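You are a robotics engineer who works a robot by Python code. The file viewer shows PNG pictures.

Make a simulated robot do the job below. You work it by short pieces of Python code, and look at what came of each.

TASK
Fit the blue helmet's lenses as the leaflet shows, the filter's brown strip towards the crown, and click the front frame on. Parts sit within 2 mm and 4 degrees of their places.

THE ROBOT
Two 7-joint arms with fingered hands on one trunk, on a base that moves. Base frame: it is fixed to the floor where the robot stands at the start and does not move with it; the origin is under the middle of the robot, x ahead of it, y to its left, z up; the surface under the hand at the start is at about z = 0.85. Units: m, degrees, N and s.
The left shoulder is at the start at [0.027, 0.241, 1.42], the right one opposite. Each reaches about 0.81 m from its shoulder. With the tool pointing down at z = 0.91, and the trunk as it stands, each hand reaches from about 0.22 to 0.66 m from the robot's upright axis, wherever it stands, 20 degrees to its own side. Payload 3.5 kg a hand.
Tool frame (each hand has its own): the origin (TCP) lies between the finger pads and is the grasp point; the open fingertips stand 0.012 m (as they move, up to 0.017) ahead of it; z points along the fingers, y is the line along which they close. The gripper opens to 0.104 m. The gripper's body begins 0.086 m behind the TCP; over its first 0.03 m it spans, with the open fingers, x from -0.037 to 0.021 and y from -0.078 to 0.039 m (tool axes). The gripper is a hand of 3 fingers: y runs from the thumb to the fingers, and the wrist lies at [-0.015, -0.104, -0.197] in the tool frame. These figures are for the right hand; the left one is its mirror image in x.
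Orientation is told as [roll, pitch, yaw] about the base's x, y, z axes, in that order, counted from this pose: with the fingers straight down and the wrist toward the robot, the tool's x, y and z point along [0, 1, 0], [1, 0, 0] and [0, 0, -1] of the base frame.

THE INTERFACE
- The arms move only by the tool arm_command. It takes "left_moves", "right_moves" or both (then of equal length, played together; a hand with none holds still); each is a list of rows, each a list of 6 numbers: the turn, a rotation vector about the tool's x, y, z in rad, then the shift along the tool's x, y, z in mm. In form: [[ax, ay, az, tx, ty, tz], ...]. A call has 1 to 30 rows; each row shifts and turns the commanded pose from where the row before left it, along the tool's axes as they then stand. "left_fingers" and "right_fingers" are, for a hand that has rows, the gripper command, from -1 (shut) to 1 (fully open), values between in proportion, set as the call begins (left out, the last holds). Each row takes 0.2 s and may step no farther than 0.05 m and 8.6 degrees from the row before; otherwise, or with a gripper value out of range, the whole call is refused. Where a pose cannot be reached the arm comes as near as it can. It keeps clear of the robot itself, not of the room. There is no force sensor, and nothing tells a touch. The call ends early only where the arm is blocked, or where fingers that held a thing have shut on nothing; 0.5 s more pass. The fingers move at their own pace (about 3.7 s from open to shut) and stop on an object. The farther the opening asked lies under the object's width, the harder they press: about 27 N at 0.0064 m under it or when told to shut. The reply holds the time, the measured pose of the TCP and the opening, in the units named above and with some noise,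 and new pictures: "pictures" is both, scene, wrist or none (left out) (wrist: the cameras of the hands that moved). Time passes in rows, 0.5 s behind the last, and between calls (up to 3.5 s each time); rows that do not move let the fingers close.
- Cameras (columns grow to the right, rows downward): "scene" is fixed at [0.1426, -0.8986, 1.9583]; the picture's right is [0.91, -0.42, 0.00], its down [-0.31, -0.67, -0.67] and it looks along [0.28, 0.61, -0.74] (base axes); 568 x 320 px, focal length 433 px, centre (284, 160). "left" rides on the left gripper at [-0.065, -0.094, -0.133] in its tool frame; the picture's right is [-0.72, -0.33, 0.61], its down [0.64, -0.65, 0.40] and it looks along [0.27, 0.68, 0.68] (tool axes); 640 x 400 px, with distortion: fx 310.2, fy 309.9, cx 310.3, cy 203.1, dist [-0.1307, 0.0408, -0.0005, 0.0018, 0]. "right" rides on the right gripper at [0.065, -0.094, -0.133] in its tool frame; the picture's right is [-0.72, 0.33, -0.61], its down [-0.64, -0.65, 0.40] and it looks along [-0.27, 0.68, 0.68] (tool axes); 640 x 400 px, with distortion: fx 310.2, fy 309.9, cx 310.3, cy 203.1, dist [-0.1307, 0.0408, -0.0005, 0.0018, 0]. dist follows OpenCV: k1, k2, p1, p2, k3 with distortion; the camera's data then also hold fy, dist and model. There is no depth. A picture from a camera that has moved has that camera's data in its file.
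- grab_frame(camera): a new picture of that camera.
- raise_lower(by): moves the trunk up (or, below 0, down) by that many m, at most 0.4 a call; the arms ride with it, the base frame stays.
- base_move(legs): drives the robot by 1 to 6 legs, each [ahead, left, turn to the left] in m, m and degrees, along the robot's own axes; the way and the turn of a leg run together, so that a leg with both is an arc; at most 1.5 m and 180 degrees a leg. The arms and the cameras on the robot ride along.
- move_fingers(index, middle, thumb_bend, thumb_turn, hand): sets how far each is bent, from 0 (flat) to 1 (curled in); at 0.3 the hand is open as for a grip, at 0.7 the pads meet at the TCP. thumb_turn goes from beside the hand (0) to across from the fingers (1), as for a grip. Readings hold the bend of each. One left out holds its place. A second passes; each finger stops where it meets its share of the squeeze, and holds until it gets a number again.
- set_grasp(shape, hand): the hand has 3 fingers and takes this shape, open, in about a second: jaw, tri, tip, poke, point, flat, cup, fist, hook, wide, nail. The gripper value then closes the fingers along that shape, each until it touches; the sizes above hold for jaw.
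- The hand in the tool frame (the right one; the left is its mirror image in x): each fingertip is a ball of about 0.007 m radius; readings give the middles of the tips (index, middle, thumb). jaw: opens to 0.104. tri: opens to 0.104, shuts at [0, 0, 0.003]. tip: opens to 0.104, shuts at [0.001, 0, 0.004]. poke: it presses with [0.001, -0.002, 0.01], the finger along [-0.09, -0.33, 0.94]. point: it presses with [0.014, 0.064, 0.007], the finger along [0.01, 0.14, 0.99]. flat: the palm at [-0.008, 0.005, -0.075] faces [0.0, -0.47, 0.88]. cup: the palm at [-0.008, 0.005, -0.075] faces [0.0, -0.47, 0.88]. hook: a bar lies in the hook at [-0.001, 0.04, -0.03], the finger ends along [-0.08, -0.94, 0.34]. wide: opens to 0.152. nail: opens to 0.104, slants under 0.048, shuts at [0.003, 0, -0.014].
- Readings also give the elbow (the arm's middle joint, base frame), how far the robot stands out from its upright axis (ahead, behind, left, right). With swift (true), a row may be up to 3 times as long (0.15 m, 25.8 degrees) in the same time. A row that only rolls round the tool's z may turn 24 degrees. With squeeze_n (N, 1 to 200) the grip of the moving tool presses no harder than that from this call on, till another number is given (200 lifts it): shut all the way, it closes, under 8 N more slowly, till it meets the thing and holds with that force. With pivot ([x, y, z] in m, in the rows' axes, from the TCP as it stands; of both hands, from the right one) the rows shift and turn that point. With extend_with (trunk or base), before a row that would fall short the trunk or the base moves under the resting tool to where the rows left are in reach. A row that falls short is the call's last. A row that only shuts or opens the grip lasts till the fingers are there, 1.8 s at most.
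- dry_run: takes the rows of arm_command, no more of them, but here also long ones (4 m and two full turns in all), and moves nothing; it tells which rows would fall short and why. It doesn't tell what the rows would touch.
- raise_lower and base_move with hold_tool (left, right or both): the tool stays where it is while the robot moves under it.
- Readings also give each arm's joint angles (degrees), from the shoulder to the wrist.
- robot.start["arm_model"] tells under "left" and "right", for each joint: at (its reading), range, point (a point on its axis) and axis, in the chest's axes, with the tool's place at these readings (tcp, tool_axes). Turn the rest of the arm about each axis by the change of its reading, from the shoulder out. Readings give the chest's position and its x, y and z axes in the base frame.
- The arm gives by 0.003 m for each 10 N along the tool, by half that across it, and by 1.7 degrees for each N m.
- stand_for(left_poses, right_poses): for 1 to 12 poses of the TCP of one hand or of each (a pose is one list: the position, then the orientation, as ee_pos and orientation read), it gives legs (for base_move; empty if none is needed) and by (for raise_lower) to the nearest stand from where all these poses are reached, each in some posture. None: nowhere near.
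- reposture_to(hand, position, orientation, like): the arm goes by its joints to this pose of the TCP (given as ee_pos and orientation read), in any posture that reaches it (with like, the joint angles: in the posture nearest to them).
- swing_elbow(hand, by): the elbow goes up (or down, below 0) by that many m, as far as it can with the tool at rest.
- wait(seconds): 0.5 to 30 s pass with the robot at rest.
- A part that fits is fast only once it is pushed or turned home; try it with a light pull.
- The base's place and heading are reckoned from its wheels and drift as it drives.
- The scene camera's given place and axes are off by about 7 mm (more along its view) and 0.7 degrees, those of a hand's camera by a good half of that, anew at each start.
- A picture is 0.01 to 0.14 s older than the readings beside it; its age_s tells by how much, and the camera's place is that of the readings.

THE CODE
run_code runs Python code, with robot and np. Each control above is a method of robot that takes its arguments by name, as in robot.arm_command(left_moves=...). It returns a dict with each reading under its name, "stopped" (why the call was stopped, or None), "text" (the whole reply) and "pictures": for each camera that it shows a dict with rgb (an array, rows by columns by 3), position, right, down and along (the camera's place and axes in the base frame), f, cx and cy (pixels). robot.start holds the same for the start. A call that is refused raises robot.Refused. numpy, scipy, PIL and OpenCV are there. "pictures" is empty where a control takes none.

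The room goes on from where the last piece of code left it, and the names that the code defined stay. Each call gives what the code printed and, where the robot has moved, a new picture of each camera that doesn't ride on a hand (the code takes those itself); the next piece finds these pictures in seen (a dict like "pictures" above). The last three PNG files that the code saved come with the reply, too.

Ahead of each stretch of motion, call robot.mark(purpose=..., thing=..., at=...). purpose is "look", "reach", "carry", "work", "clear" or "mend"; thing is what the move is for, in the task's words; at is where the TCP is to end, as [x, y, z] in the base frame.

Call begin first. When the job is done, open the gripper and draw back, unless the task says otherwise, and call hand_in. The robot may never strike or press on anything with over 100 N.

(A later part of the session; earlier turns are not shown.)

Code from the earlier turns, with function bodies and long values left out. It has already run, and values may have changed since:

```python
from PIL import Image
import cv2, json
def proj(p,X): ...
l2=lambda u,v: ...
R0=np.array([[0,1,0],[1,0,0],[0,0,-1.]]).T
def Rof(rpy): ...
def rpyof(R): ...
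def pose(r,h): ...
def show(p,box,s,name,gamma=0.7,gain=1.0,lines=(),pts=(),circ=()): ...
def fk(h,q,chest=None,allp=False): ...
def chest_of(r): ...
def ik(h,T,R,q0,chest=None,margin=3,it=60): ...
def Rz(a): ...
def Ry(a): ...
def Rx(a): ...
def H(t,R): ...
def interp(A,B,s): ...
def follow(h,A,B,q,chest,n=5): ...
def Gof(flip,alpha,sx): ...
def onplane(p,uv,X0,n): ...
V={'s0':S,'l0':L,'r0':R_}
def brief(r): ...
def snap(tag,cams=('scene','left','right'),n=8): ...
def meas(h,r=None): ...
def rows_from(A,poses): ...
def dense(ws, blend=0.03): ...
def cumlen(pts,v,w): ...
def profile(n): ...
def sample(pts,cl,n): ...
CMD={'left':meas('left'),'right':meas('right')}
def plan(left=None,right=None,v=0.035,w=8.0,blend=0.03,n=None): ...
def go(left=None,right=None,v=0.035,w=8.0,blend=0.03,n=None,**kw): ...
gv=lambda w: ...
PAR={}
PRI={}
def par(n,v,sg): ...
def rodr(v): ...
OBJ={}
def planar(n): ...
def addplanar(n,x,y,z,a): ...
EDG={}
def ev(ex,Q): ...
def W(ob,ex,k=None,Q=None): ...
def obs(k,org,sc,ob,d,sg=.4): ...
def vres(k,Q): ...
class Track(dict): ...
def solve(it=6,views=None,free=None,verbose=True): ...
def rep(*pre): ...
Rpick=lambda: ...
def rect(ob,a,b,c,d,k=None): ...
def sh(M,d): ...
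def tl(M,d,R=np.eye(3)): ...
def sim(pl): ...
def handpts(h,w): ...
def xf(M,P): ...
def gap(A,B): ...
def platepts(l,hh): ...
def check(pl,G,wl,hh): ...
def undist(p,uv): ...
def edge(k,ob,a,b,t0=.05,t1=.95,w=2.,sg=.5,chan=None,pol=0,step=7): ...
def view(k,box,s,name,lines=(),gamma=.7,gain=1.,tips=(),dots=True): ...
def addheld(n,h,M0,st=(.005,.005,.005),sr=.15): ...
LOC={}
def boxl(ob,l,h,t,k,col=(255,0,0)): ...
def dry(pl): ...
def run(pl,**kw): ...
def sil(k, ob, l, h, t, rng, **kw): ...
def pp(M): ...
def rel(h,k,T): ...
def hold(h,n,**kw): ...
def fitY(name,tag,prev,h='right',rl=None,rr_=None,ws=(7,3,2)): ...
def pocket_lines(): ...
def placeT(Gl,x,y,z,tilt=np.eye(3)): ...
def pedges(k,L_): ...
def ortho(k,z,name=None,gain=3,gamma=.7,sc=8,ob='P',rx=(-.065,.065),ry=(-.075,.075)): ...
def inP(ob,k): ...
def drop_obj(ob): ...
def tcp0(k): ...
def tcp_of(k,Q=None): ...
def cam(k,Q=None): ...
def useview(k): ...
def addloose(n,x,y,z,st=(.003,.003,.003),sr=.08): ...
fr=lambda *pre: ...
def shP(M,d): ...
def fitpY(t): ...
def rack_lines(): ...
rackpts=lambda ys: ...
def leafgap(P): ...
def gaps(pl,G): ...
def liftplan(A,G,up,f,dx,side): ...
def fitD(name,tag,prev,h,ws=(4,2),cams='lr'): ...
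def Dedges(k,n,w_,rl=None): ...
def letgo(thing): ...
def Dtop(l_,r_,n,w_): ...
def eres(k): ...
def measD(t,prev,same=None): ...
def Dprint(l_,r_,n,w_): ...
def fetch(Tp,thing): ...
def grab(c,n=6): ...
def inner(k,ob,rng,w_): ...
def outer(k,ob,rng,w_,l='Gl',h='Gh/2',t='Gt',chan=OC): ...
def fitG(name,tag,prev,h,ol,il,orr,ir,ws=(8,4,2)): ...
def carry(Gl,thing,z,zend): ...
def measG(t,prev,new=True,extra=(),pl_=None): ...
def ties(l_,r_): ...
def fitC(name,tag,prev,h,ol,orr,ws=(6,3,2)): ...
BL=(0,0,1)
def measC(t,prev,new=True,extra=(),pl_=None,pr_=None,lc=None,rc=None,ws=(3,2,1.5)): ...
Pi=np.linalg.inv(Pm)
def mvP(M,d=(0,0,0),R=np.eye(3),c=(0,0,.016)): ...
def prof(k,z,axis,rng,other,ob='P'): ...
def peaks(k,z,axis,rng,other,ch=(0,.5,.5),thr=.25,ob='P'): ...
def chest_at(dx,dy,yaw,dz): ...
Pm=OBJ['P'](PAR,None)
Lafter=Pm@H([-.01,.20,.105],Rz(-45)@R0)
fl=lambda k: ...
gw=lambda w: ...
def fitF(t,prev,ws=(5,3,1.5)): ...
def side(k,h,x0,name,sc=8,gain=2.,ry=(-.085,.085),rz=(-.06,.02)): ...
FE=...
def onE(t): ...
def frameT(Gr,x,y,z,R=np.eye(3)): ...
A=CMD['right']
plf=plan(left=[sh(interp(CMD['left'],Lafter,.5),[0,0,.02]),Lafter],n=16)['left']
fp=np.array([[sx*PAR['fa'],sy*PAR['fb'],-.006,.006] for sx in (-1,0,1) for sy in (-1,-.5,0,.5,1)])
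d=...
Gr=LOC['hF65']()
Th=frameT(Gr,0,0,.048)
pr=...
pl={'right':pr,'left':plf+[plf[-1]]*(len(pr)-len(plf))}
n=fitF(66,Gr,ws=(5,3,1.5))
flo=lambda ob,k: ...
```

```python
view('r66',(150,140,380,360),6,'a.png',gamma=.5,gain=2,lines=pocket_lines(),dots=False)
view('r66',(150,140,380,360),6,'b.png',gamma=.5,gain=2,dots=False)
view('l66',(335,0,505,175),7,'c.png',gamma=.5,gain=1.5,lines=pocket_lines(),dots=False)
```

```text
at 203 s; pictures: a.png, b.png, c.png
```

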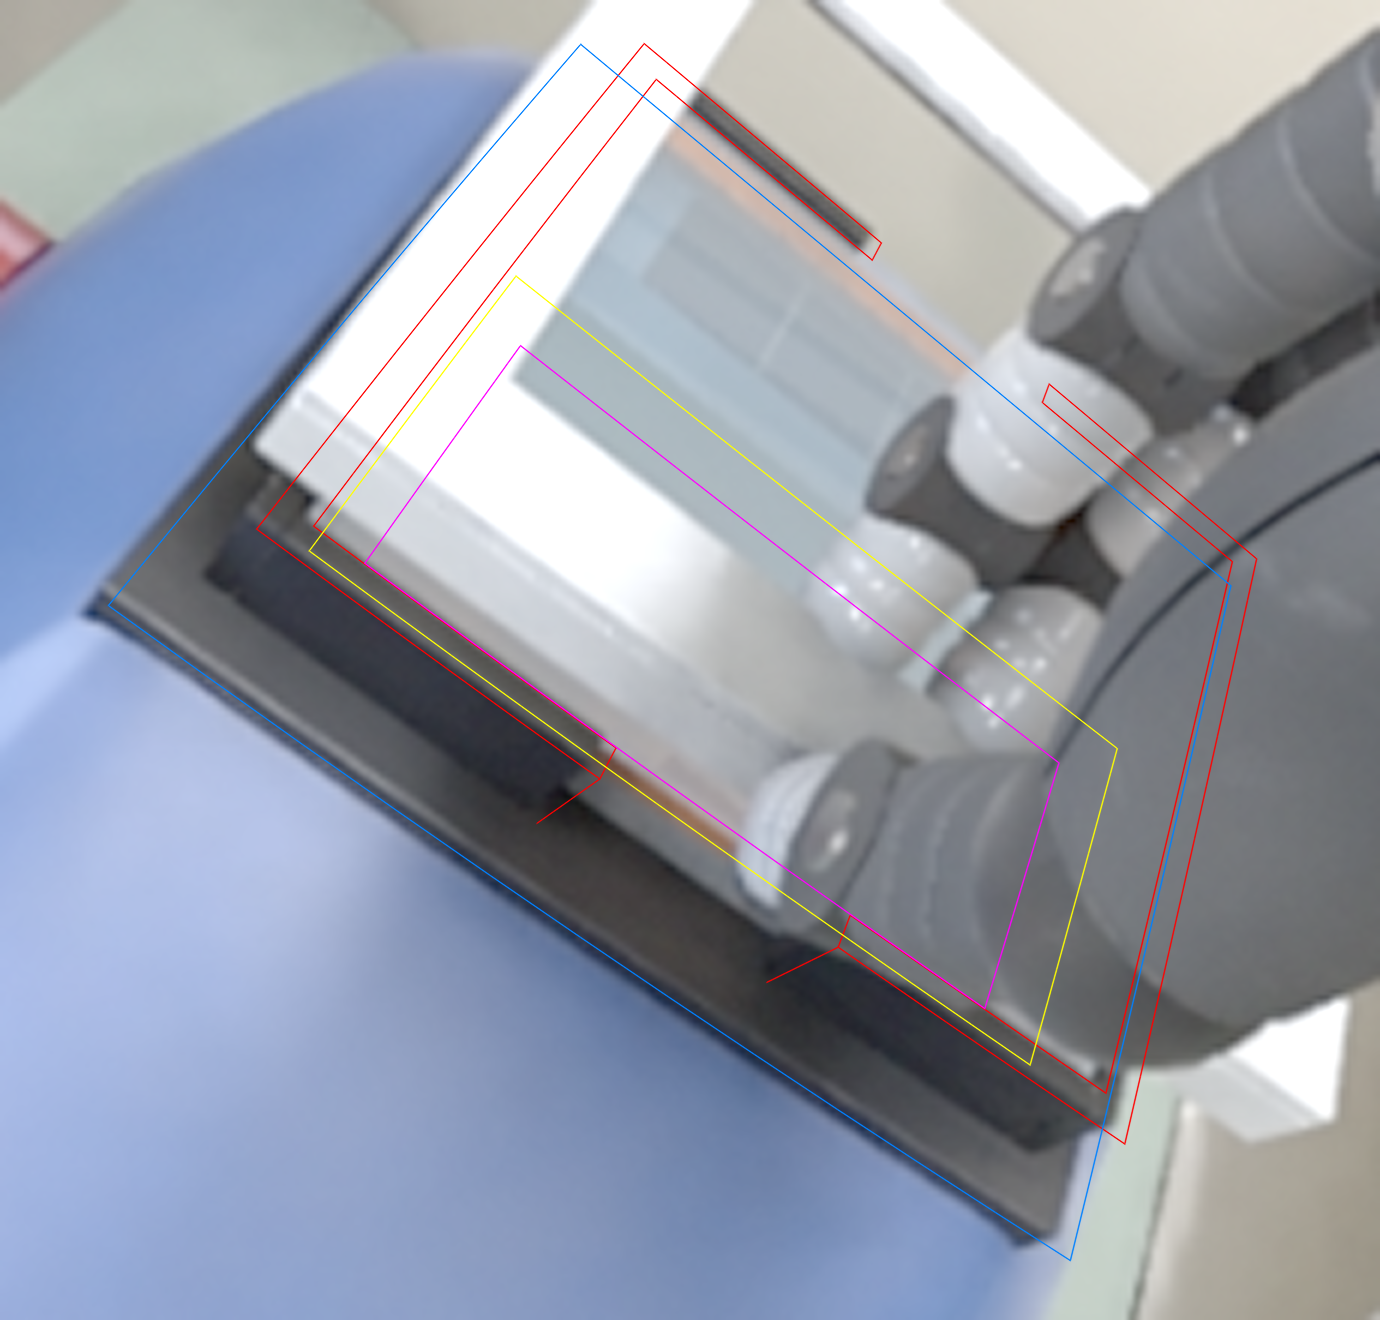

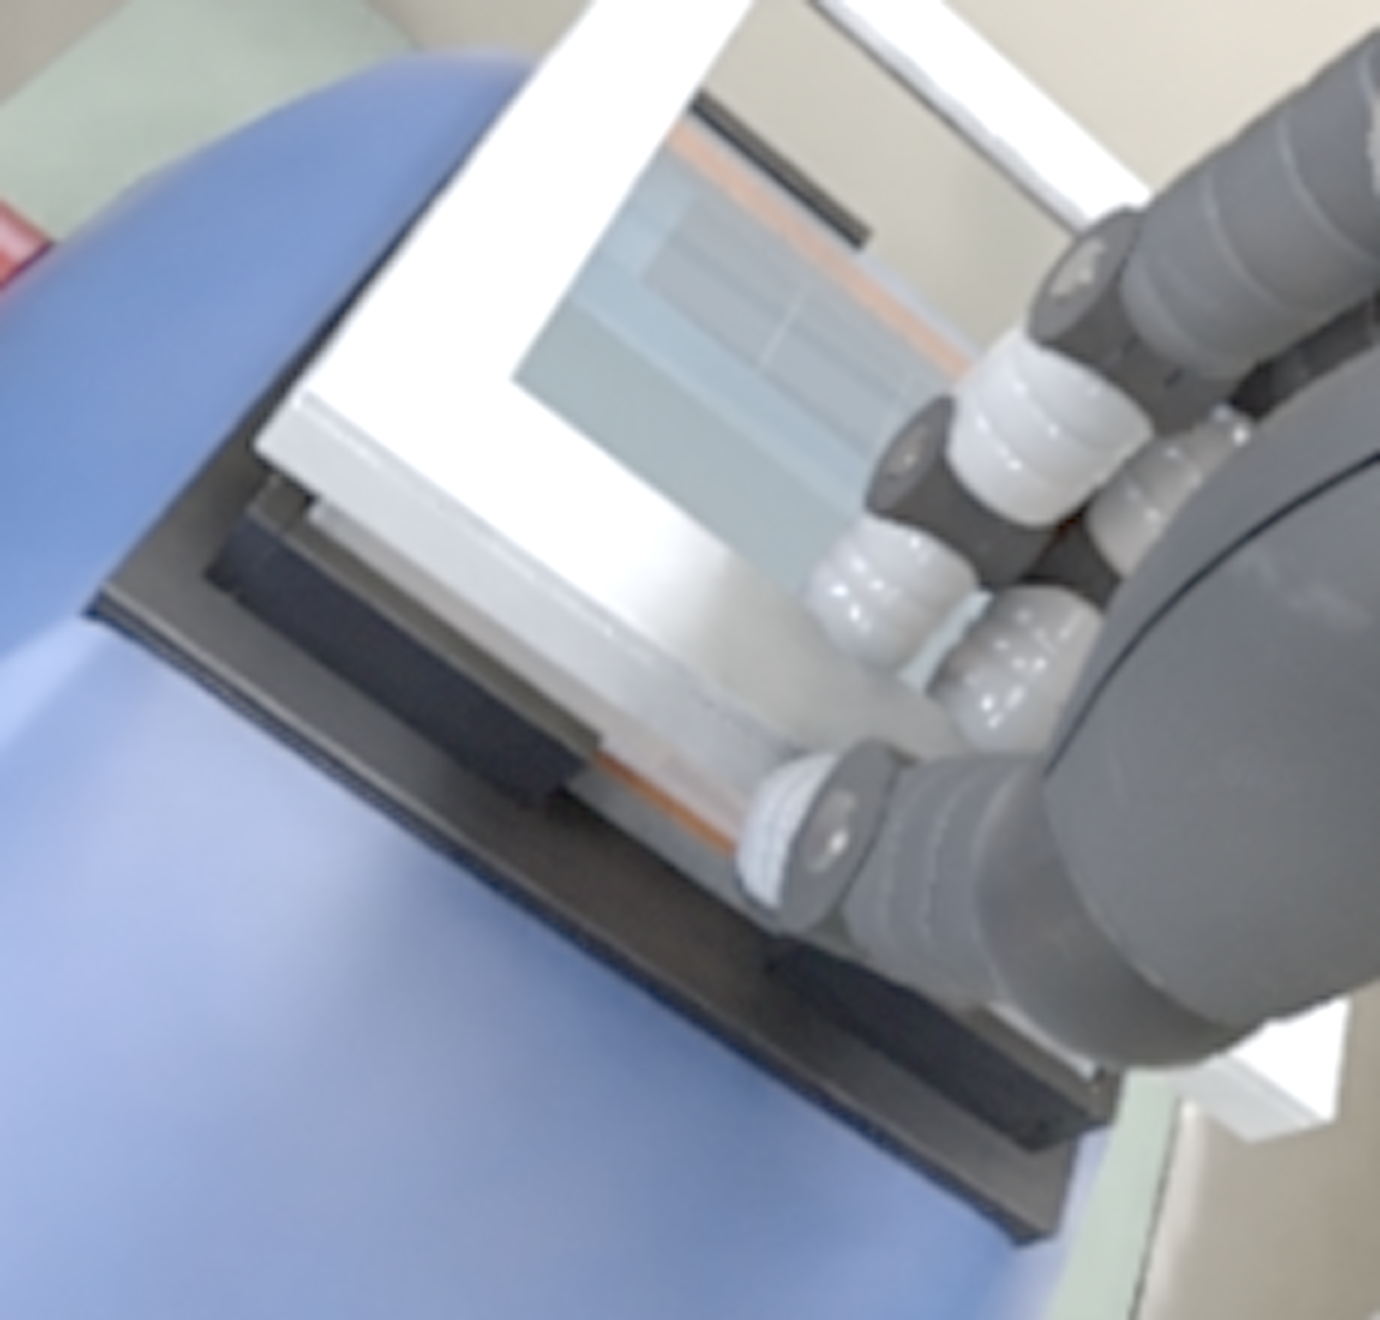

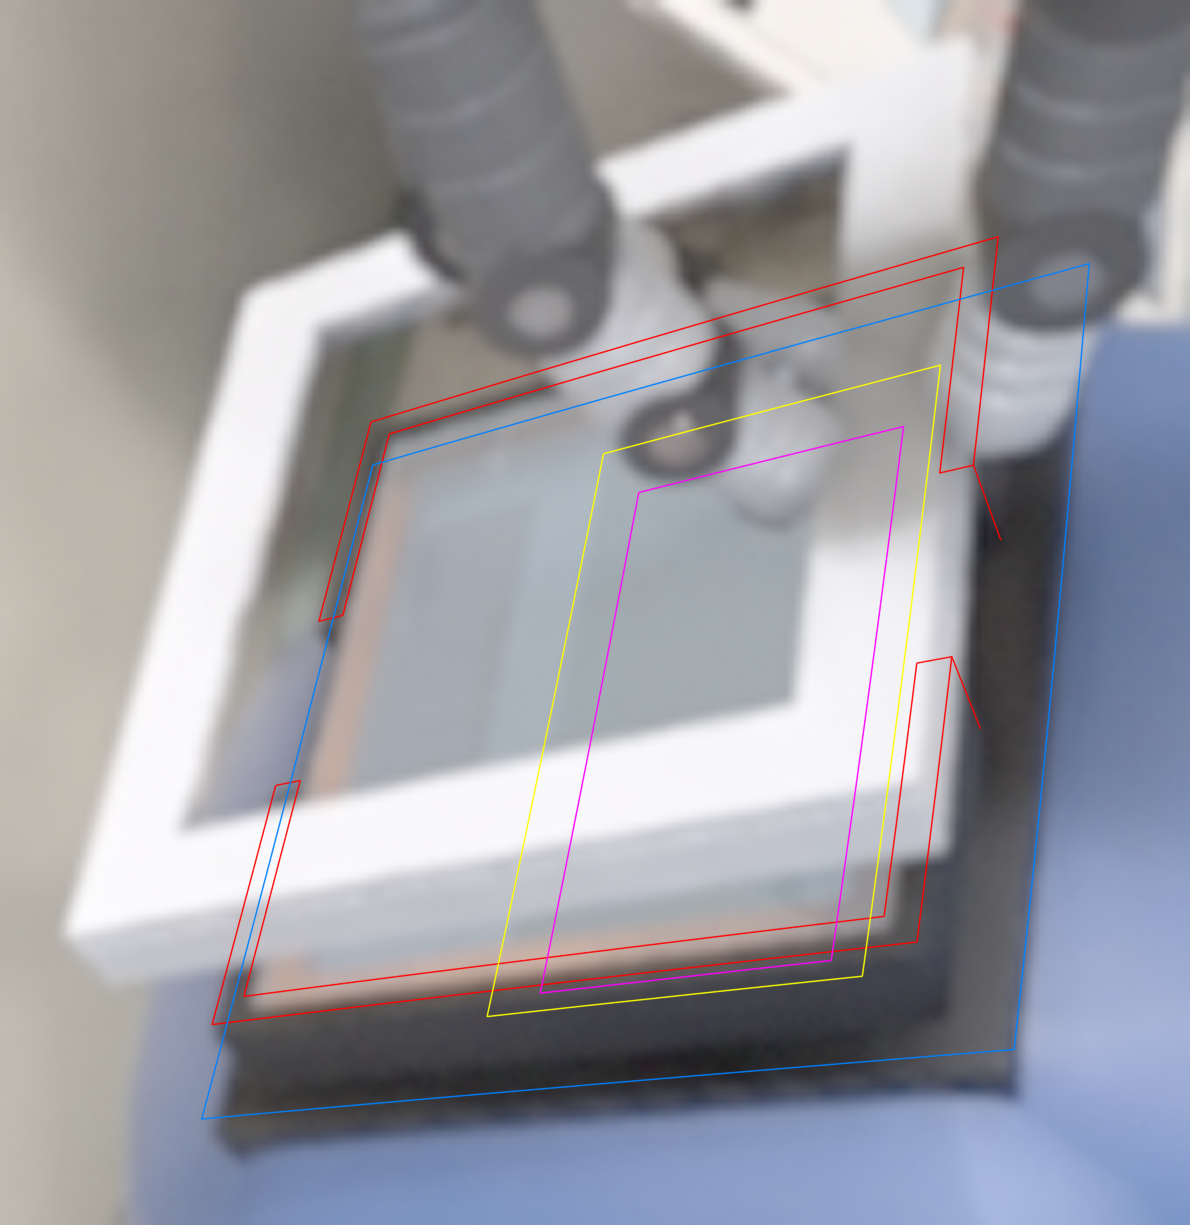

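```python
addplanar('Q',PAR['Px']-.0003,PAR['Py']+.0023,PAR['Pz'],np.degrees(PAR['Pa'])); PRI['Qz']=(PAR['Pz'],.0006); par('bt',.005,.002)
LUM=(.33,.33,.33)
QR=[('-ba,bb,0','ba,bb,0',.02,.25,None),('-ba,-bb,0','ba,-bb,0',.02,.14,None),('-ba,bb,-bt','-ba,-bb,-bt',.04,.96,BL),('-oa,ob,wh','-oa,nw,wh',.1,.9,(1,0,0)),('-oa,-ob,wh','-oa,-nw,wh',.1,.6,(1,0,0)),('-oa,ob,0','-oa,nw,0',.1,.7,(1,0,0)),('-oa,-ob,0','-oa,-nw,0',.1,.7,(1,0,0)),('oa,ob,wh','oa,nw,wh',.35,.9,LUM),('-oa+wt,ob-wt,wh','-oa+wt,nw,wh',.15,.9,LUM),('-oa,-ob,wh','oa,-ob,wh',.01,.06,LUM)]
QL=[('-ba,bb,-bt','ba,bb,-bt',.04,.96,BL),('-ba,bb,-bt ','-ba,-bb,-bt',.04,.6,BL),('-oa+wt,ob-wt,wh','oa-wt,ob-wt,wh',.05,.95,LUM),('oa,-ob,wh','-oa,-ob,wh',.03,.28,LUM),('oa,-ob,wh ','oa,-nw,wh',.3,.9,LUM)]
FLH=[('fa,fb,0','fa,-fb,0',.05,.95,LUM),('fa,-fb,0','-fa,-fb,0',.03,.22,LUM),('fa,-fb,0 ','-fa,-fb,0',.6,.72,LUM),('fi,fj,0','-fi,fj,0',.05,.95,LUM),('-fi,fj,0','-fi,-fj,0',.03,.22,LUM),('-fa,fb,-fh','-fa,-fb,-fh',.03,.35,LUM),('fa,fb,0','-fa,fb,0',.05,.95,LUM)]
def edges(k,ob,L_,w_):
    for a,b,t0,t1,ch_ in L_: edge(k,ob,a,b,t0,t1,w=w_,chan=ch_)
def inQ(ob,k): return np.linalg.inv(OBJ['Q'](PAR,k))@OBJ[ob](PAR,k)
n='hF66'; FRH=[e for e in FE[:-1]]+[('-fi,fj,0','-fi,-fj,0',.03,.22),('-fa,fb,-fh ','-fa,-fb,-fh',.9,.98),('-fa,-fb,0','fa,-fb,0',.02,.12)]
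for w_ in (2.5,2,1.2):
    edges('r66','Q',QR,w_); edges('l66','Q',QL,w_); edges('l66',n,FLH,w_)
    for a,b,t0,t1 in FRH: edge('r66',n,a,b,t0,t1,w=w_)
    solve(5,views=['r66','l66'],free=fr('Q','bt','v_',n+'_'))
rep('Q','bt','v_r66','v_l66'); eres('r66'); eres('l66')
print(pp(LOC[n]()@H([0,0,0],R0)),'in pocket',pp(inQ(n,'r66')),pp(Pi@OBJ['Q'](PAR,None)))
view('r66',(150,100,390,360),5,'a.png',gamma=.5,gain=1.5); view('l66',(335,0,505,175),7,'b.png',gamma=.5,gain=1.2)
```

```text
{'r66': 0.71, 'l66': 0.86}
{'r66': 0.51, 'l66': 0.71}
{'r66': 0.51, 'l66': 0.72}
v_r660=-0.3±0.4  v_r661=0.3±0.5  v_r662=0.2±0.4  v_r663=-0.4±1.1  v_r664=-0.1±1.1  v_r665=0.4±1.1  v_l660=0.3±0.4  v_l661=-0.3±0.5  v_l662=-0.0±0.4  v_l663=0.1±1.1  v_l664=0.6±1.1  v_l665=-0.1±1.1  Qx=586.2±0.5  Qy=164.2±0.5  Qz=974.7±0.4  Qa=222.6±1.8  bt=4.3±0.2
r66 ('hF66', '[(fa,fb,0),(-fa,fb,0)]') [-0.  -0.2 -0.2 -0.2 -0.  -0.  -0.2  0.1  0.2  0.2  0.   0.2  0.2  0.2]
r66 ('hF66', '[(fa,fb,0),(fa,-fb,0)]') [-0. -0. -0. -0. -0.]
r66 ('hF66', '[(-fa,fb,0),(-fa,-fb,0)]') [-0.1 -0.1 -0.1 -0.1 -0.1 -0.1 -0.2 -0.2 -0.2  0.2  0.7]
r66 ('hF66', '[(fi,fj,0),(-fi,fj,0)]') [-0.  -0.  -0.  -0.1 -0.2 -0.1 -0.1 -0.2 -0.2 -0.3]
r66 ('hF66', '[(-fi,fj,0),(-fi,-fj,0)]') [-0.1 -0.1 -0.1 -0.1]
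r66 ('Q', '[(-ba,bb,0),(ba,bb,0)]') [-0.1 -0.  -0.  -0.  -0. ]
r66 ('Q', '[(-ba,-bb,0),(ba,-bb,0)]') [-0.3 -0.3]
r66 ('Q', '[(-ba,bb,-bt),(-ba,-bb,-bt)]') [-0.1 -0.2 -0.2 -0.3 -0.2 -0.2 -0.2 -0.2 -0.2 -0.1 -0.2 -0.1 -0.1 -0. ]
r66 ('Q', '[(-oa,ob,wh),(-oa,nw,wh)]') [ 0.   0.  -0.1  0.  -0.  -0.1 -0.  -0.1]
r66 ('Q', '[(-oa,-ob,wh),(-oa,-nw,wh)]') [0.  0.  0.1 0.3]
r66 ('Q', '[(-oa,ob,0),(-oa,nw,0)]') [0.4 0.4 0.4 0.4 0.4]
r66 ('Q', '[(-oa,-ob,0),(-oa,-nw,0)]') [-0.4 -0.5 -0.4 -0.4]
r66 ('Q', '[(oa,ob,wh),(oa,nw,wh)]') [-0.3 -0.2 -0.3 -0.2]
r66 ('Q', '[(-oa+wt,ob-wt,wh),(-oa+wt,nw,wh)]') [0.4 0.4 0.4 0.4 0.4 0.4]
r66 ('Q', '[(-oa,-ob,wh),(oa,-ob,wh)]') [0.4 0.3]
r66 ('hF66', '[(-fa,fb,-fh ),(-fa,-fb,-fh)]') [-0.4 -0.5]
r66 ('hF66', '[(-fa,-fb,0),(fa,-fb,0)]') [-0.6 -0.6]
l66 ('Q', '[(-ba,bb,-bt),(ba,bb,-bt)]') [-0.7 -0.4 -0.4 -0.2 -0.3 -0.4 -0.3 -0.3 -0.2 -0.3 -0.4 -0.3 -0.6 -1.2]
l66 ('Q', '[(-ba,bb,-bt ),(-ba,-bb,-bt)]') [-0.1 -0.1 -0.1 -0.1 -0.2 -0.4 -0.5 -0.6 -0.6]
l66 ('Q', '[(-oa+wt,ob-wt,wh),(oa-wt,ob-wt,wh)]') [0.6 0.6 0.5 0.5 0.5 0.4 0.4 0.4 0.5 0.4 0.4]
l66 ('Q', '[(oa,-ob,wh),(-oa,-ob,wh)]') [-0.5 -0.5]
l66 ('Q', '[(oa,-ob,wh ),(oa,-nw,wh)]') [-1.2 -0.6]
l66 ('hF66', '[(fa,fb,0),(fa,-fb,0)]') [ 0.2  0.2  0.1  0.1  0.1  0.   0.   0.  -0.2 -0.2 -0.2 -0.3]
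l66 ('hF66', '[(fa,-fb,0),(-fa,-fb,0)]') [-0.  -0.2]
l66 ('hF66', '[(fa,-fb,0 ),(-fa,-fb,0)]') [0.1 0.1]
l66 ('hF66', '[(fi,fj,0),(-fi,fj,0)]') [-0.  -0.1 -0.2  0.1 -0.  -0.   0.1 -0.  -0.  -0.  -0. ]
l66 ('hF66', '[(-fi,fj,0),(-fi,-fj,0)]') [-0. -0.]
l66 ('hF66', '[(-fa,fb,-fh),(-fa,-fb,-fh)]') [0.3 0.4 0.4 0.6 0.3]
l66 ('hF66', '[(fa,fb,0),(-fa,fb,0)]') [ 0.1 -0.  -0.   0.1  0.1 -0.  -0.   0.2  0.1 -0.   0.1 -0.1  0.1  0. ]
[ 1.  45.6  2.4] mm [ 4.46  0.14 -2.6 ] deg in pocket [-3.4  1.1 48.9] mm [ 2.12 -0.92  2.25] deg [ 0.8  2.4 -0.2] mm [0.   0.   0.16] deg
at 203 s; pictures: a.png, b.png
```

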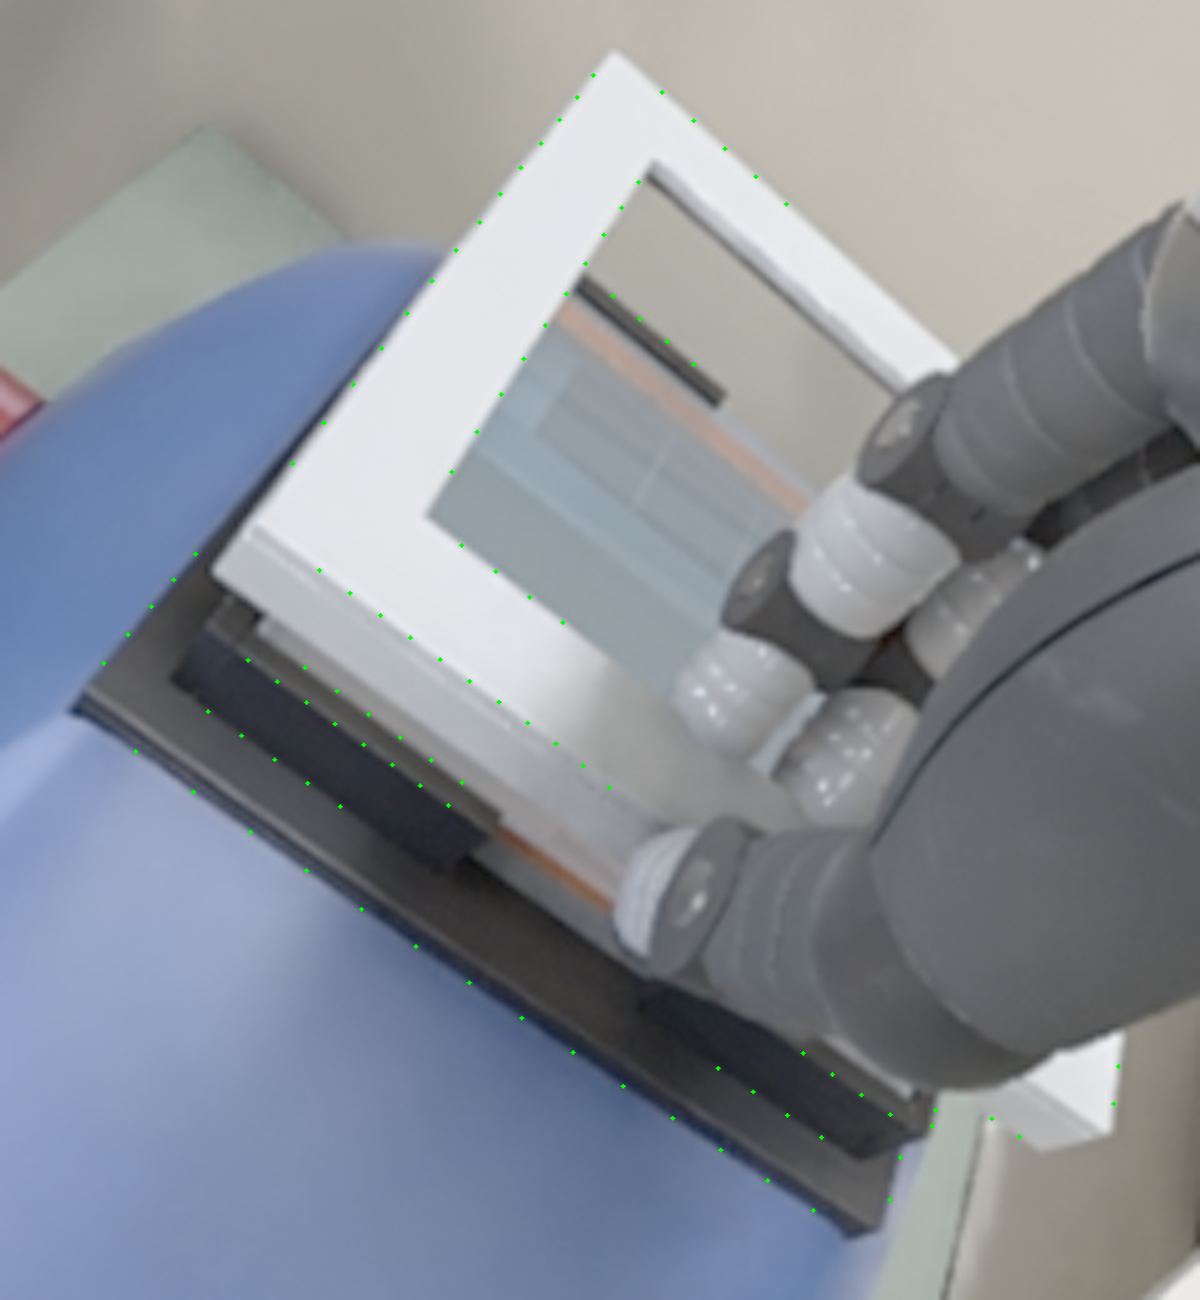

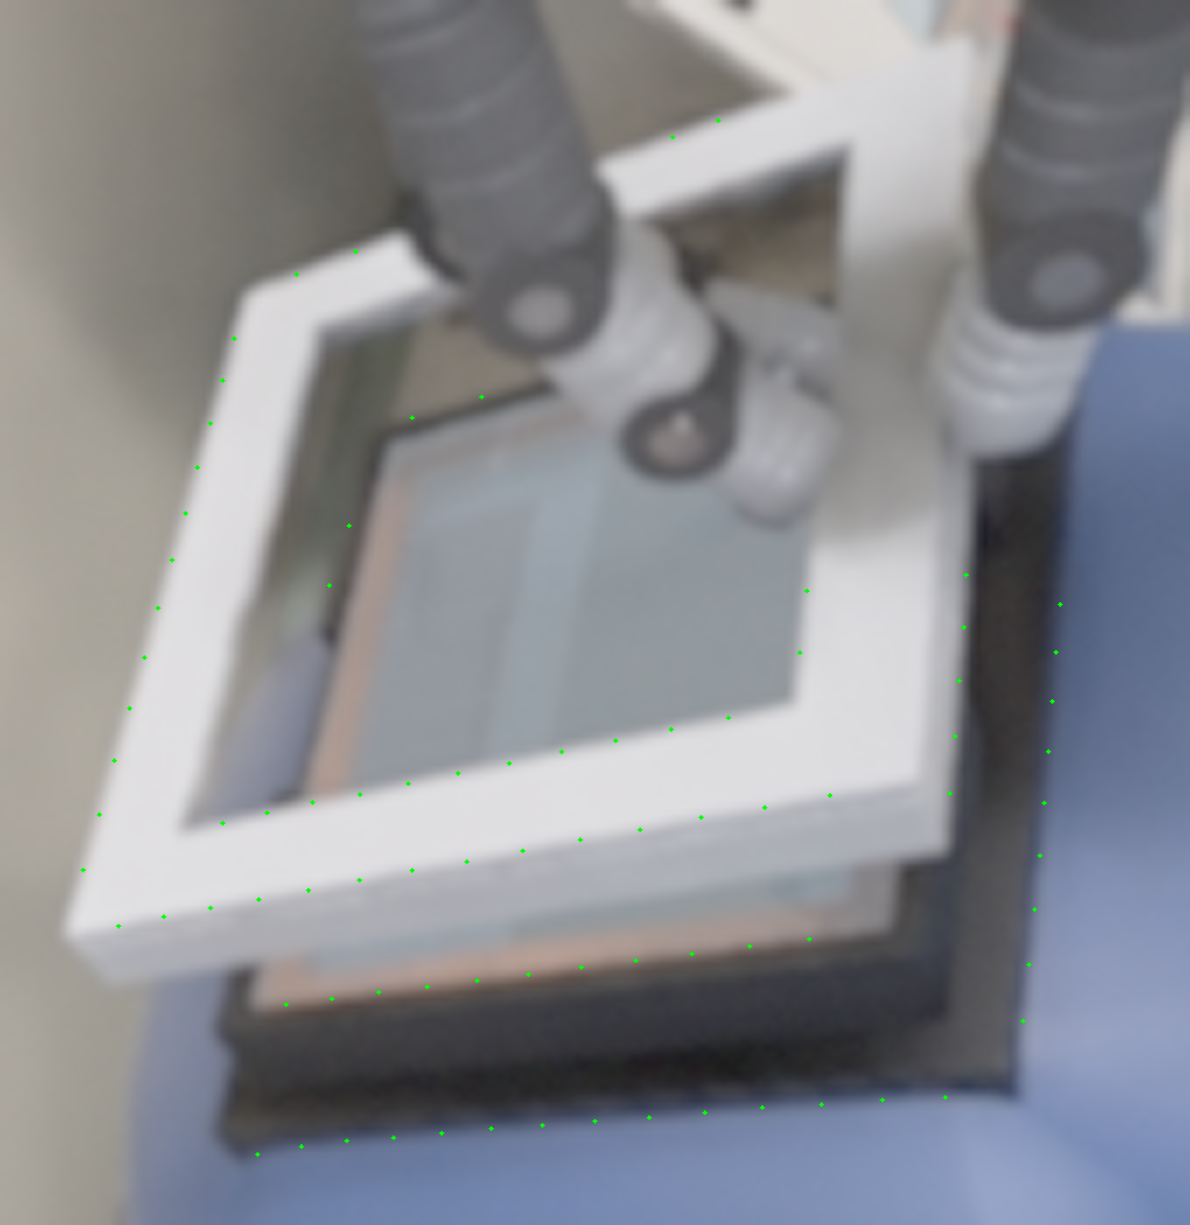

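```python
def frameB(Gr,x,y,z,R=np.eye(3)): return OBJ['Q'](PAR,None)@H([x,y,z],R)@H([0,0,PAR['fh']],np.eye(3))@np.linalg.inv(Gr)
def corners(M): return {nm:np.round((M@[sx*PAR['fa'],sy*PAR['fb'],-PAR['fh'],1])[:3]*1000-[sx*PAR['fa']*1000,sy*PAR['fb']*1000,0],1) for nm,sx,sy in (('FL',1,1),('FR',1,-1),('NL',-1,1),('NR',-1,-1))}
def measF(t,prev,qr,ql,new=True,ws=(4,2.5,1.2),flh=None):
    if new: snap(t,('left','right'))
    l_,r_=f'l{t}',f'r{t}'; useview(l_); useview(r_); n=f'hF{t}'; drop_obj(n); addheld(n,'right',prev,st=(.004,.004,.004),sr=.1)
    for k in (l_,r_): EDG[k]={}
    for w_ in ws:
        edges(r_,'Q',qr,min(w_,2.5)); edges(l_,'Q',ql,min(w_,2)); edges(l_,n,flh or FLH,w_)
        for a,b,t0,t1 in FRH: edge(r_,n,a,b,t0,t1,w=w_)
        solve(4,views=[l_,r_],free=fr('v_',n+'_'),verbose=w_==ws[-1])
    M=inQ(n,r_); print(pp(LOC[n]()@H([0,0,0],R0)),'in pocket',pp(M)); print(corners(M))
    view(r_,(150,90,390,350),5,'a.png',gamma=.5,gain=1.5); view(l_,(335,10,505,175),7,'b.png',gamma=.5,gain=1.2); return n
Gr=LOC['hF66']()
T1=rel('right','r66',frameB(Gr,.001,0,.0205,Ry(4)))
A=CMD['right']
r=go(right=[sh(T1,[0,0,.005]),T1],n=6,blend=.004)
QR2=[('-ba,bb,0','ba,bb,0',.02,.2,None),('-ba,-bb,0','ba,-bb,0',.02,.1,None),QR[2],QR[5],QR[6]]; QL2=QL[:2]
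n=measF(67,Gr,QR2,QL2)
```

```text
6 rows: every row is in reach
t 204.9 stopped None
left [0.534, 0.3532, 1.0801] [0.2, -0.1, -32.4] w 0.078 bend [0.4, 0.4, 0.4, 0.98] q [40.7, 47.0, -19.2, 87.7, 65.7, -76.7, -19.4]
    tips [[-0.006, 0.0464, 0.0043], [0.0104, 0.0468, 0.0042], [0.0, -0.047, 0.0026]]
right [0.5447, 0.1556, 1.0094] [-0.4, -0.4, 9.9] w 0.0102 bend [0.68, 0.67, 0.66, 1.0] q [71.5, -19.9, -83.8, 43.0, 34.0, -64.0, 62.1]
    tips [[0.0061, 0.0094, 0.0039], [-0.0118, 0.0121, 0.0034], [-0.0006, -0.0135, 0.0024]]
right err mm [ 0.2  0.8 -0.8] deg [-0.1  -0.17 -0.08]
moving frames dropped left 5
{'l67': 0.4, 'r67': 0.66}
[ 0.6 45.5  2.4] mm [ 4.69  0.16 -2.06] deg in pocket [ 1.8 -0.8 32.4] mm [-0.06  4.32 -0.78] deg
{'FL': array([ 1.6, -1.6, 16.7]), 'FR': array([-0.1, -1.5, 16.9]), 'NL': array([ 1.9, -0.1, 24.8]), 'NR': array([ 0.2, -0.1, 25. ])}
at 205 s; pictures: scene, a.png, b.png
```

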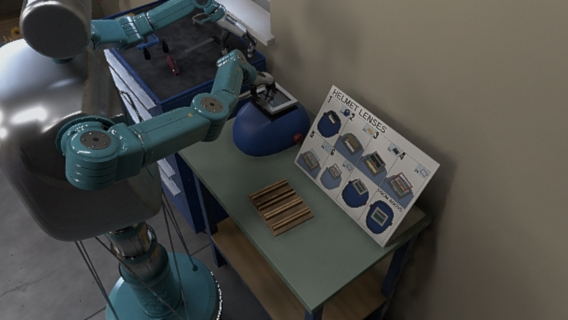

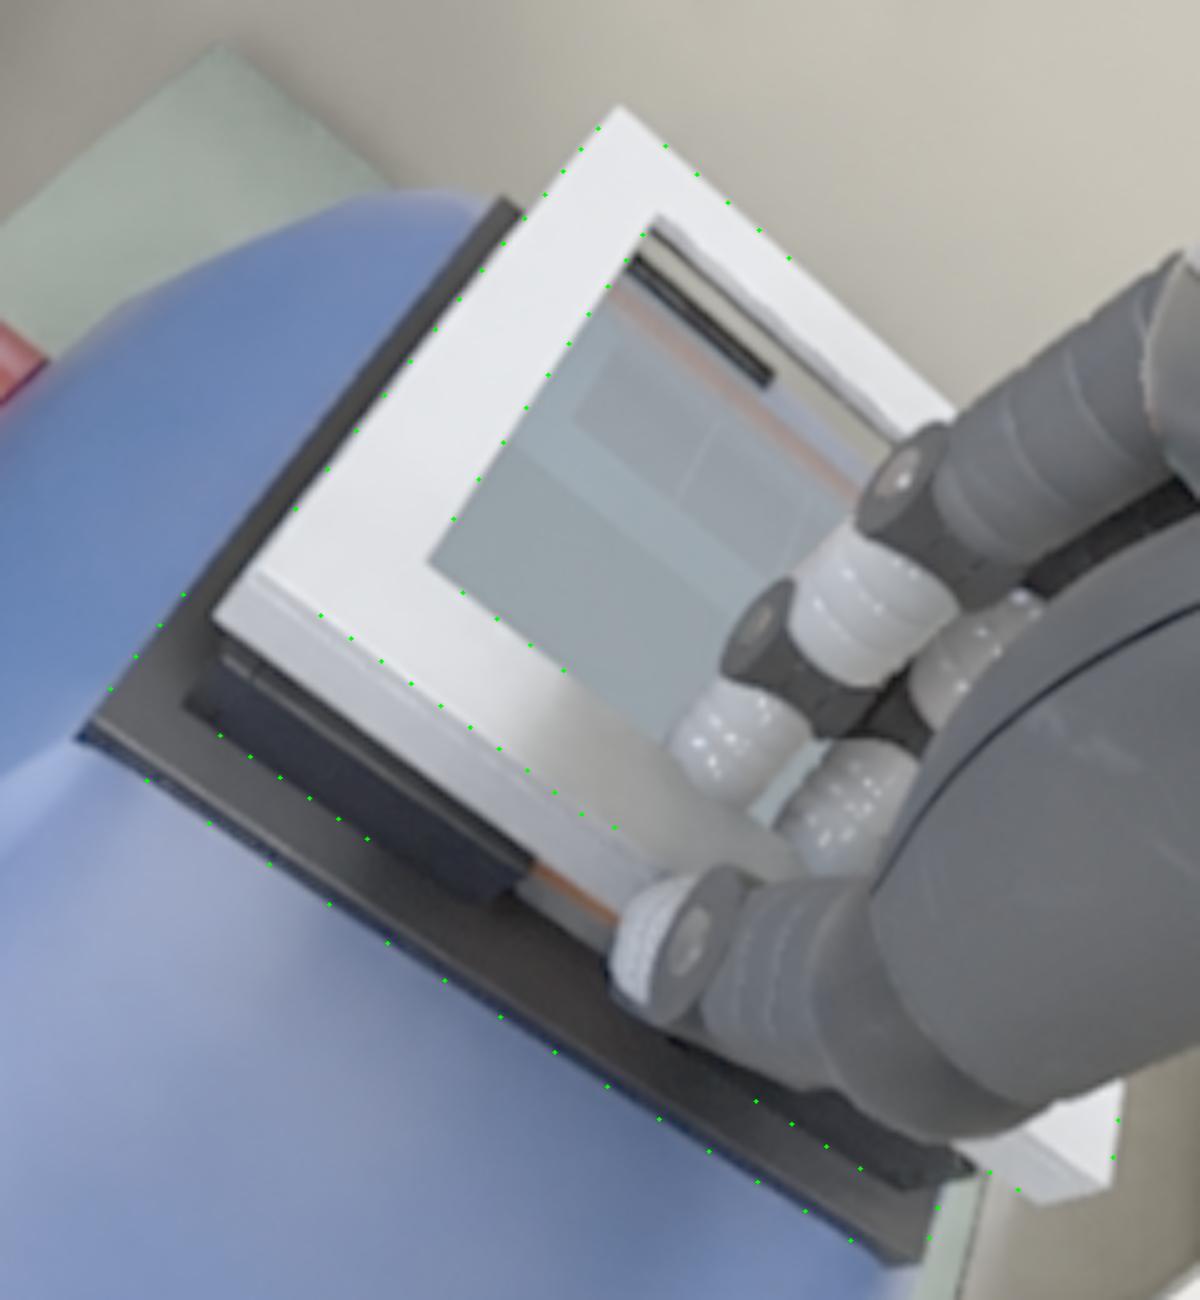

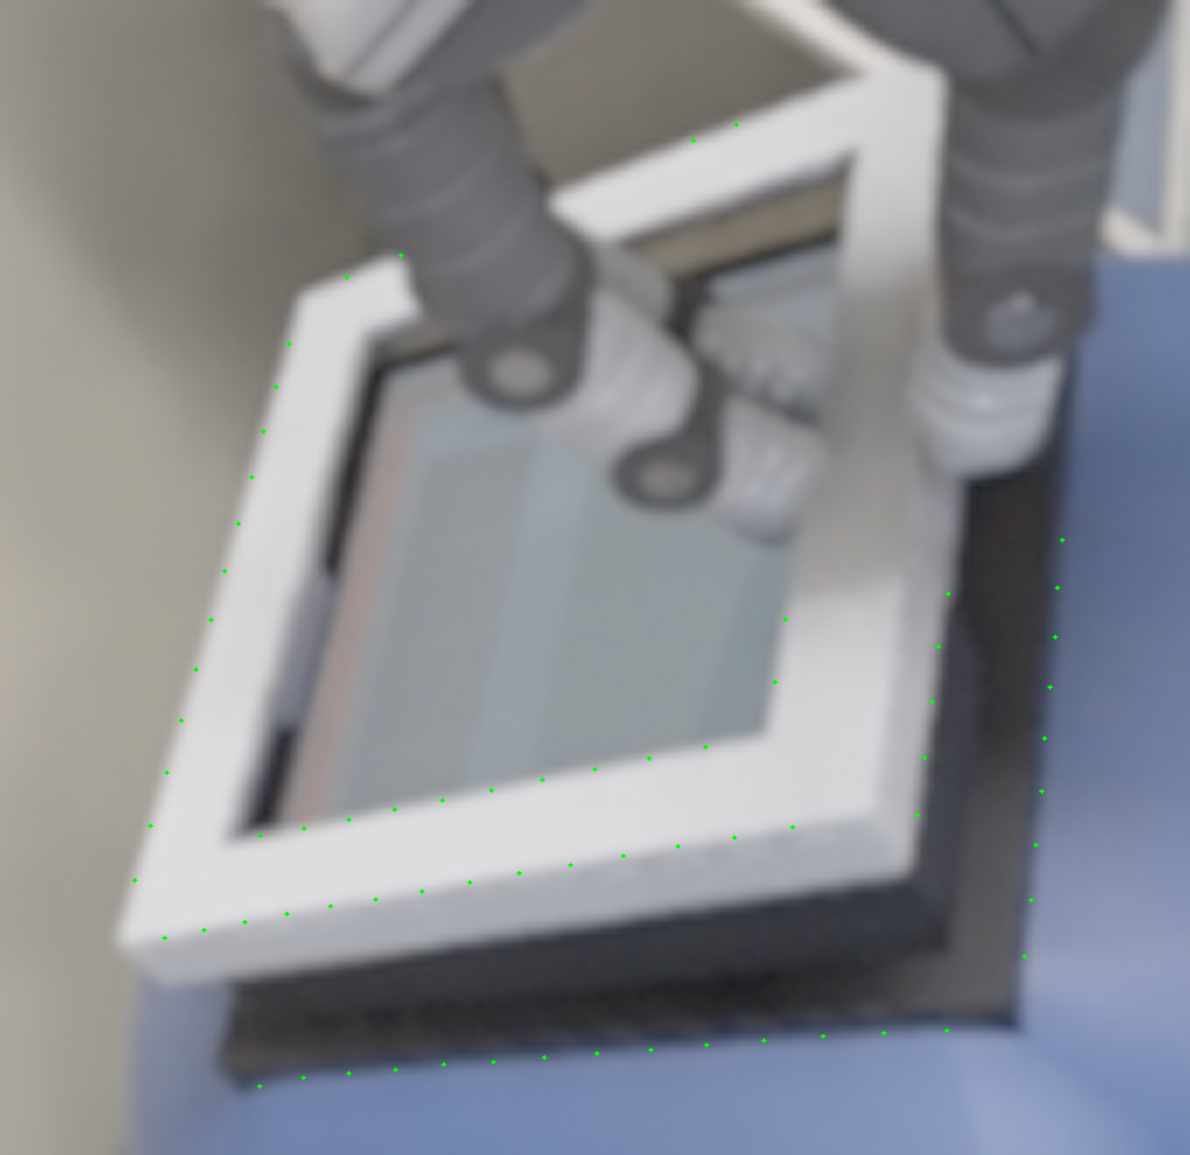

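```python
QR2=[('-ba,bb,0','ba,bb,0',.02,.95,BL),('-ba,-bb,0','ba,-bb,0',.02,.1,None),QR[2],QR[5],QR[6]]
n=measF(68,LOC['hF67'](),QR2+[QR[3],QR[7]],QL2,ws=(2.5,1.5,1.2))
Gr=LOC[n]()
Ta=rel('right','r68',frameB(Gr,.0012,0,.020,Ry(4))); Tb=rel('right','r68',frameB(Gr,.0012,0,.0155,Ry(4)))
r=run({'right':[Ta,interp(Ta,Tb,.3),interp(Ta,Tb,.7),Tb]})
n=measF(69,Gr,QR2,QL2)
```

```text
{'l68': 0.4, 'r68': 0.62}
[ 0.6 45.4  2.3] mm [ 4.69  0.18 -2.06] deg in pocket [ 1.8 -0.7 32.4] mm [-0.04  4.36 -0.78] deg
{'FL': array([ 1.6, -1.5, 16.7]), 'FR': array([-0.1, -1.5, 16.9]), 'NL': array([ 1.9, -0. , 24.9]), 'NR': array([ 0.2, -0. , 25.1])}
4 rows: every row is in reach
t 206.0 stopped None
left [0.534, 0.3534, 1.08] [0.2, -0.1, -32.4] w 0.078 bend [0.4, 0.4, 0.4, 0.98] q [40.7, 47.0, -19.2, 87.7, 65.7, -76.7, -19.4]
    tips [[-0.006, 0.0464, 0.0043], [0.0104, 0.0468, 0.0042], [0.0, -0.047, 0.0026]]
right [0.5443, 0.1553, 1.0038] [-0.3, -0.4, 10.8] w 0.0101 bend [0.68, 0.67, 0.66, 1.0] q [70.9, -19.9, -84.0, 42.4, 33.9, -62.9, 61.3]
    tips [[0.0061, 0.0094, 0.0039], [-0.0111, 0.0127, 0.0032], [-0.0006, -0.0135, 0.0024]]
right err mm [-0.3  0.3 -0.7] deg [-0.15  0.18  0.04]
moving frames dropped left 4
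{'l69': 0.37, 'r69': 0.64}
[ 1.  45.4  2.2] mm [ 4.57  1.08 -2.18] deg in pocket [ 1.9 -0.2 27. ] mm [0.89 4.23 0.2 ] deg
{'FL': array([ 0.7,  0.2, 12.5]), 'FR': array([ 1.1,  0.2, 10.5]), 'NL': array([ 1. , -0.2, 20.4]), 'NR': array([ 1.4, -0.2, 18.5])}
at 206 s; pictures: scene, a.png, b.png
```

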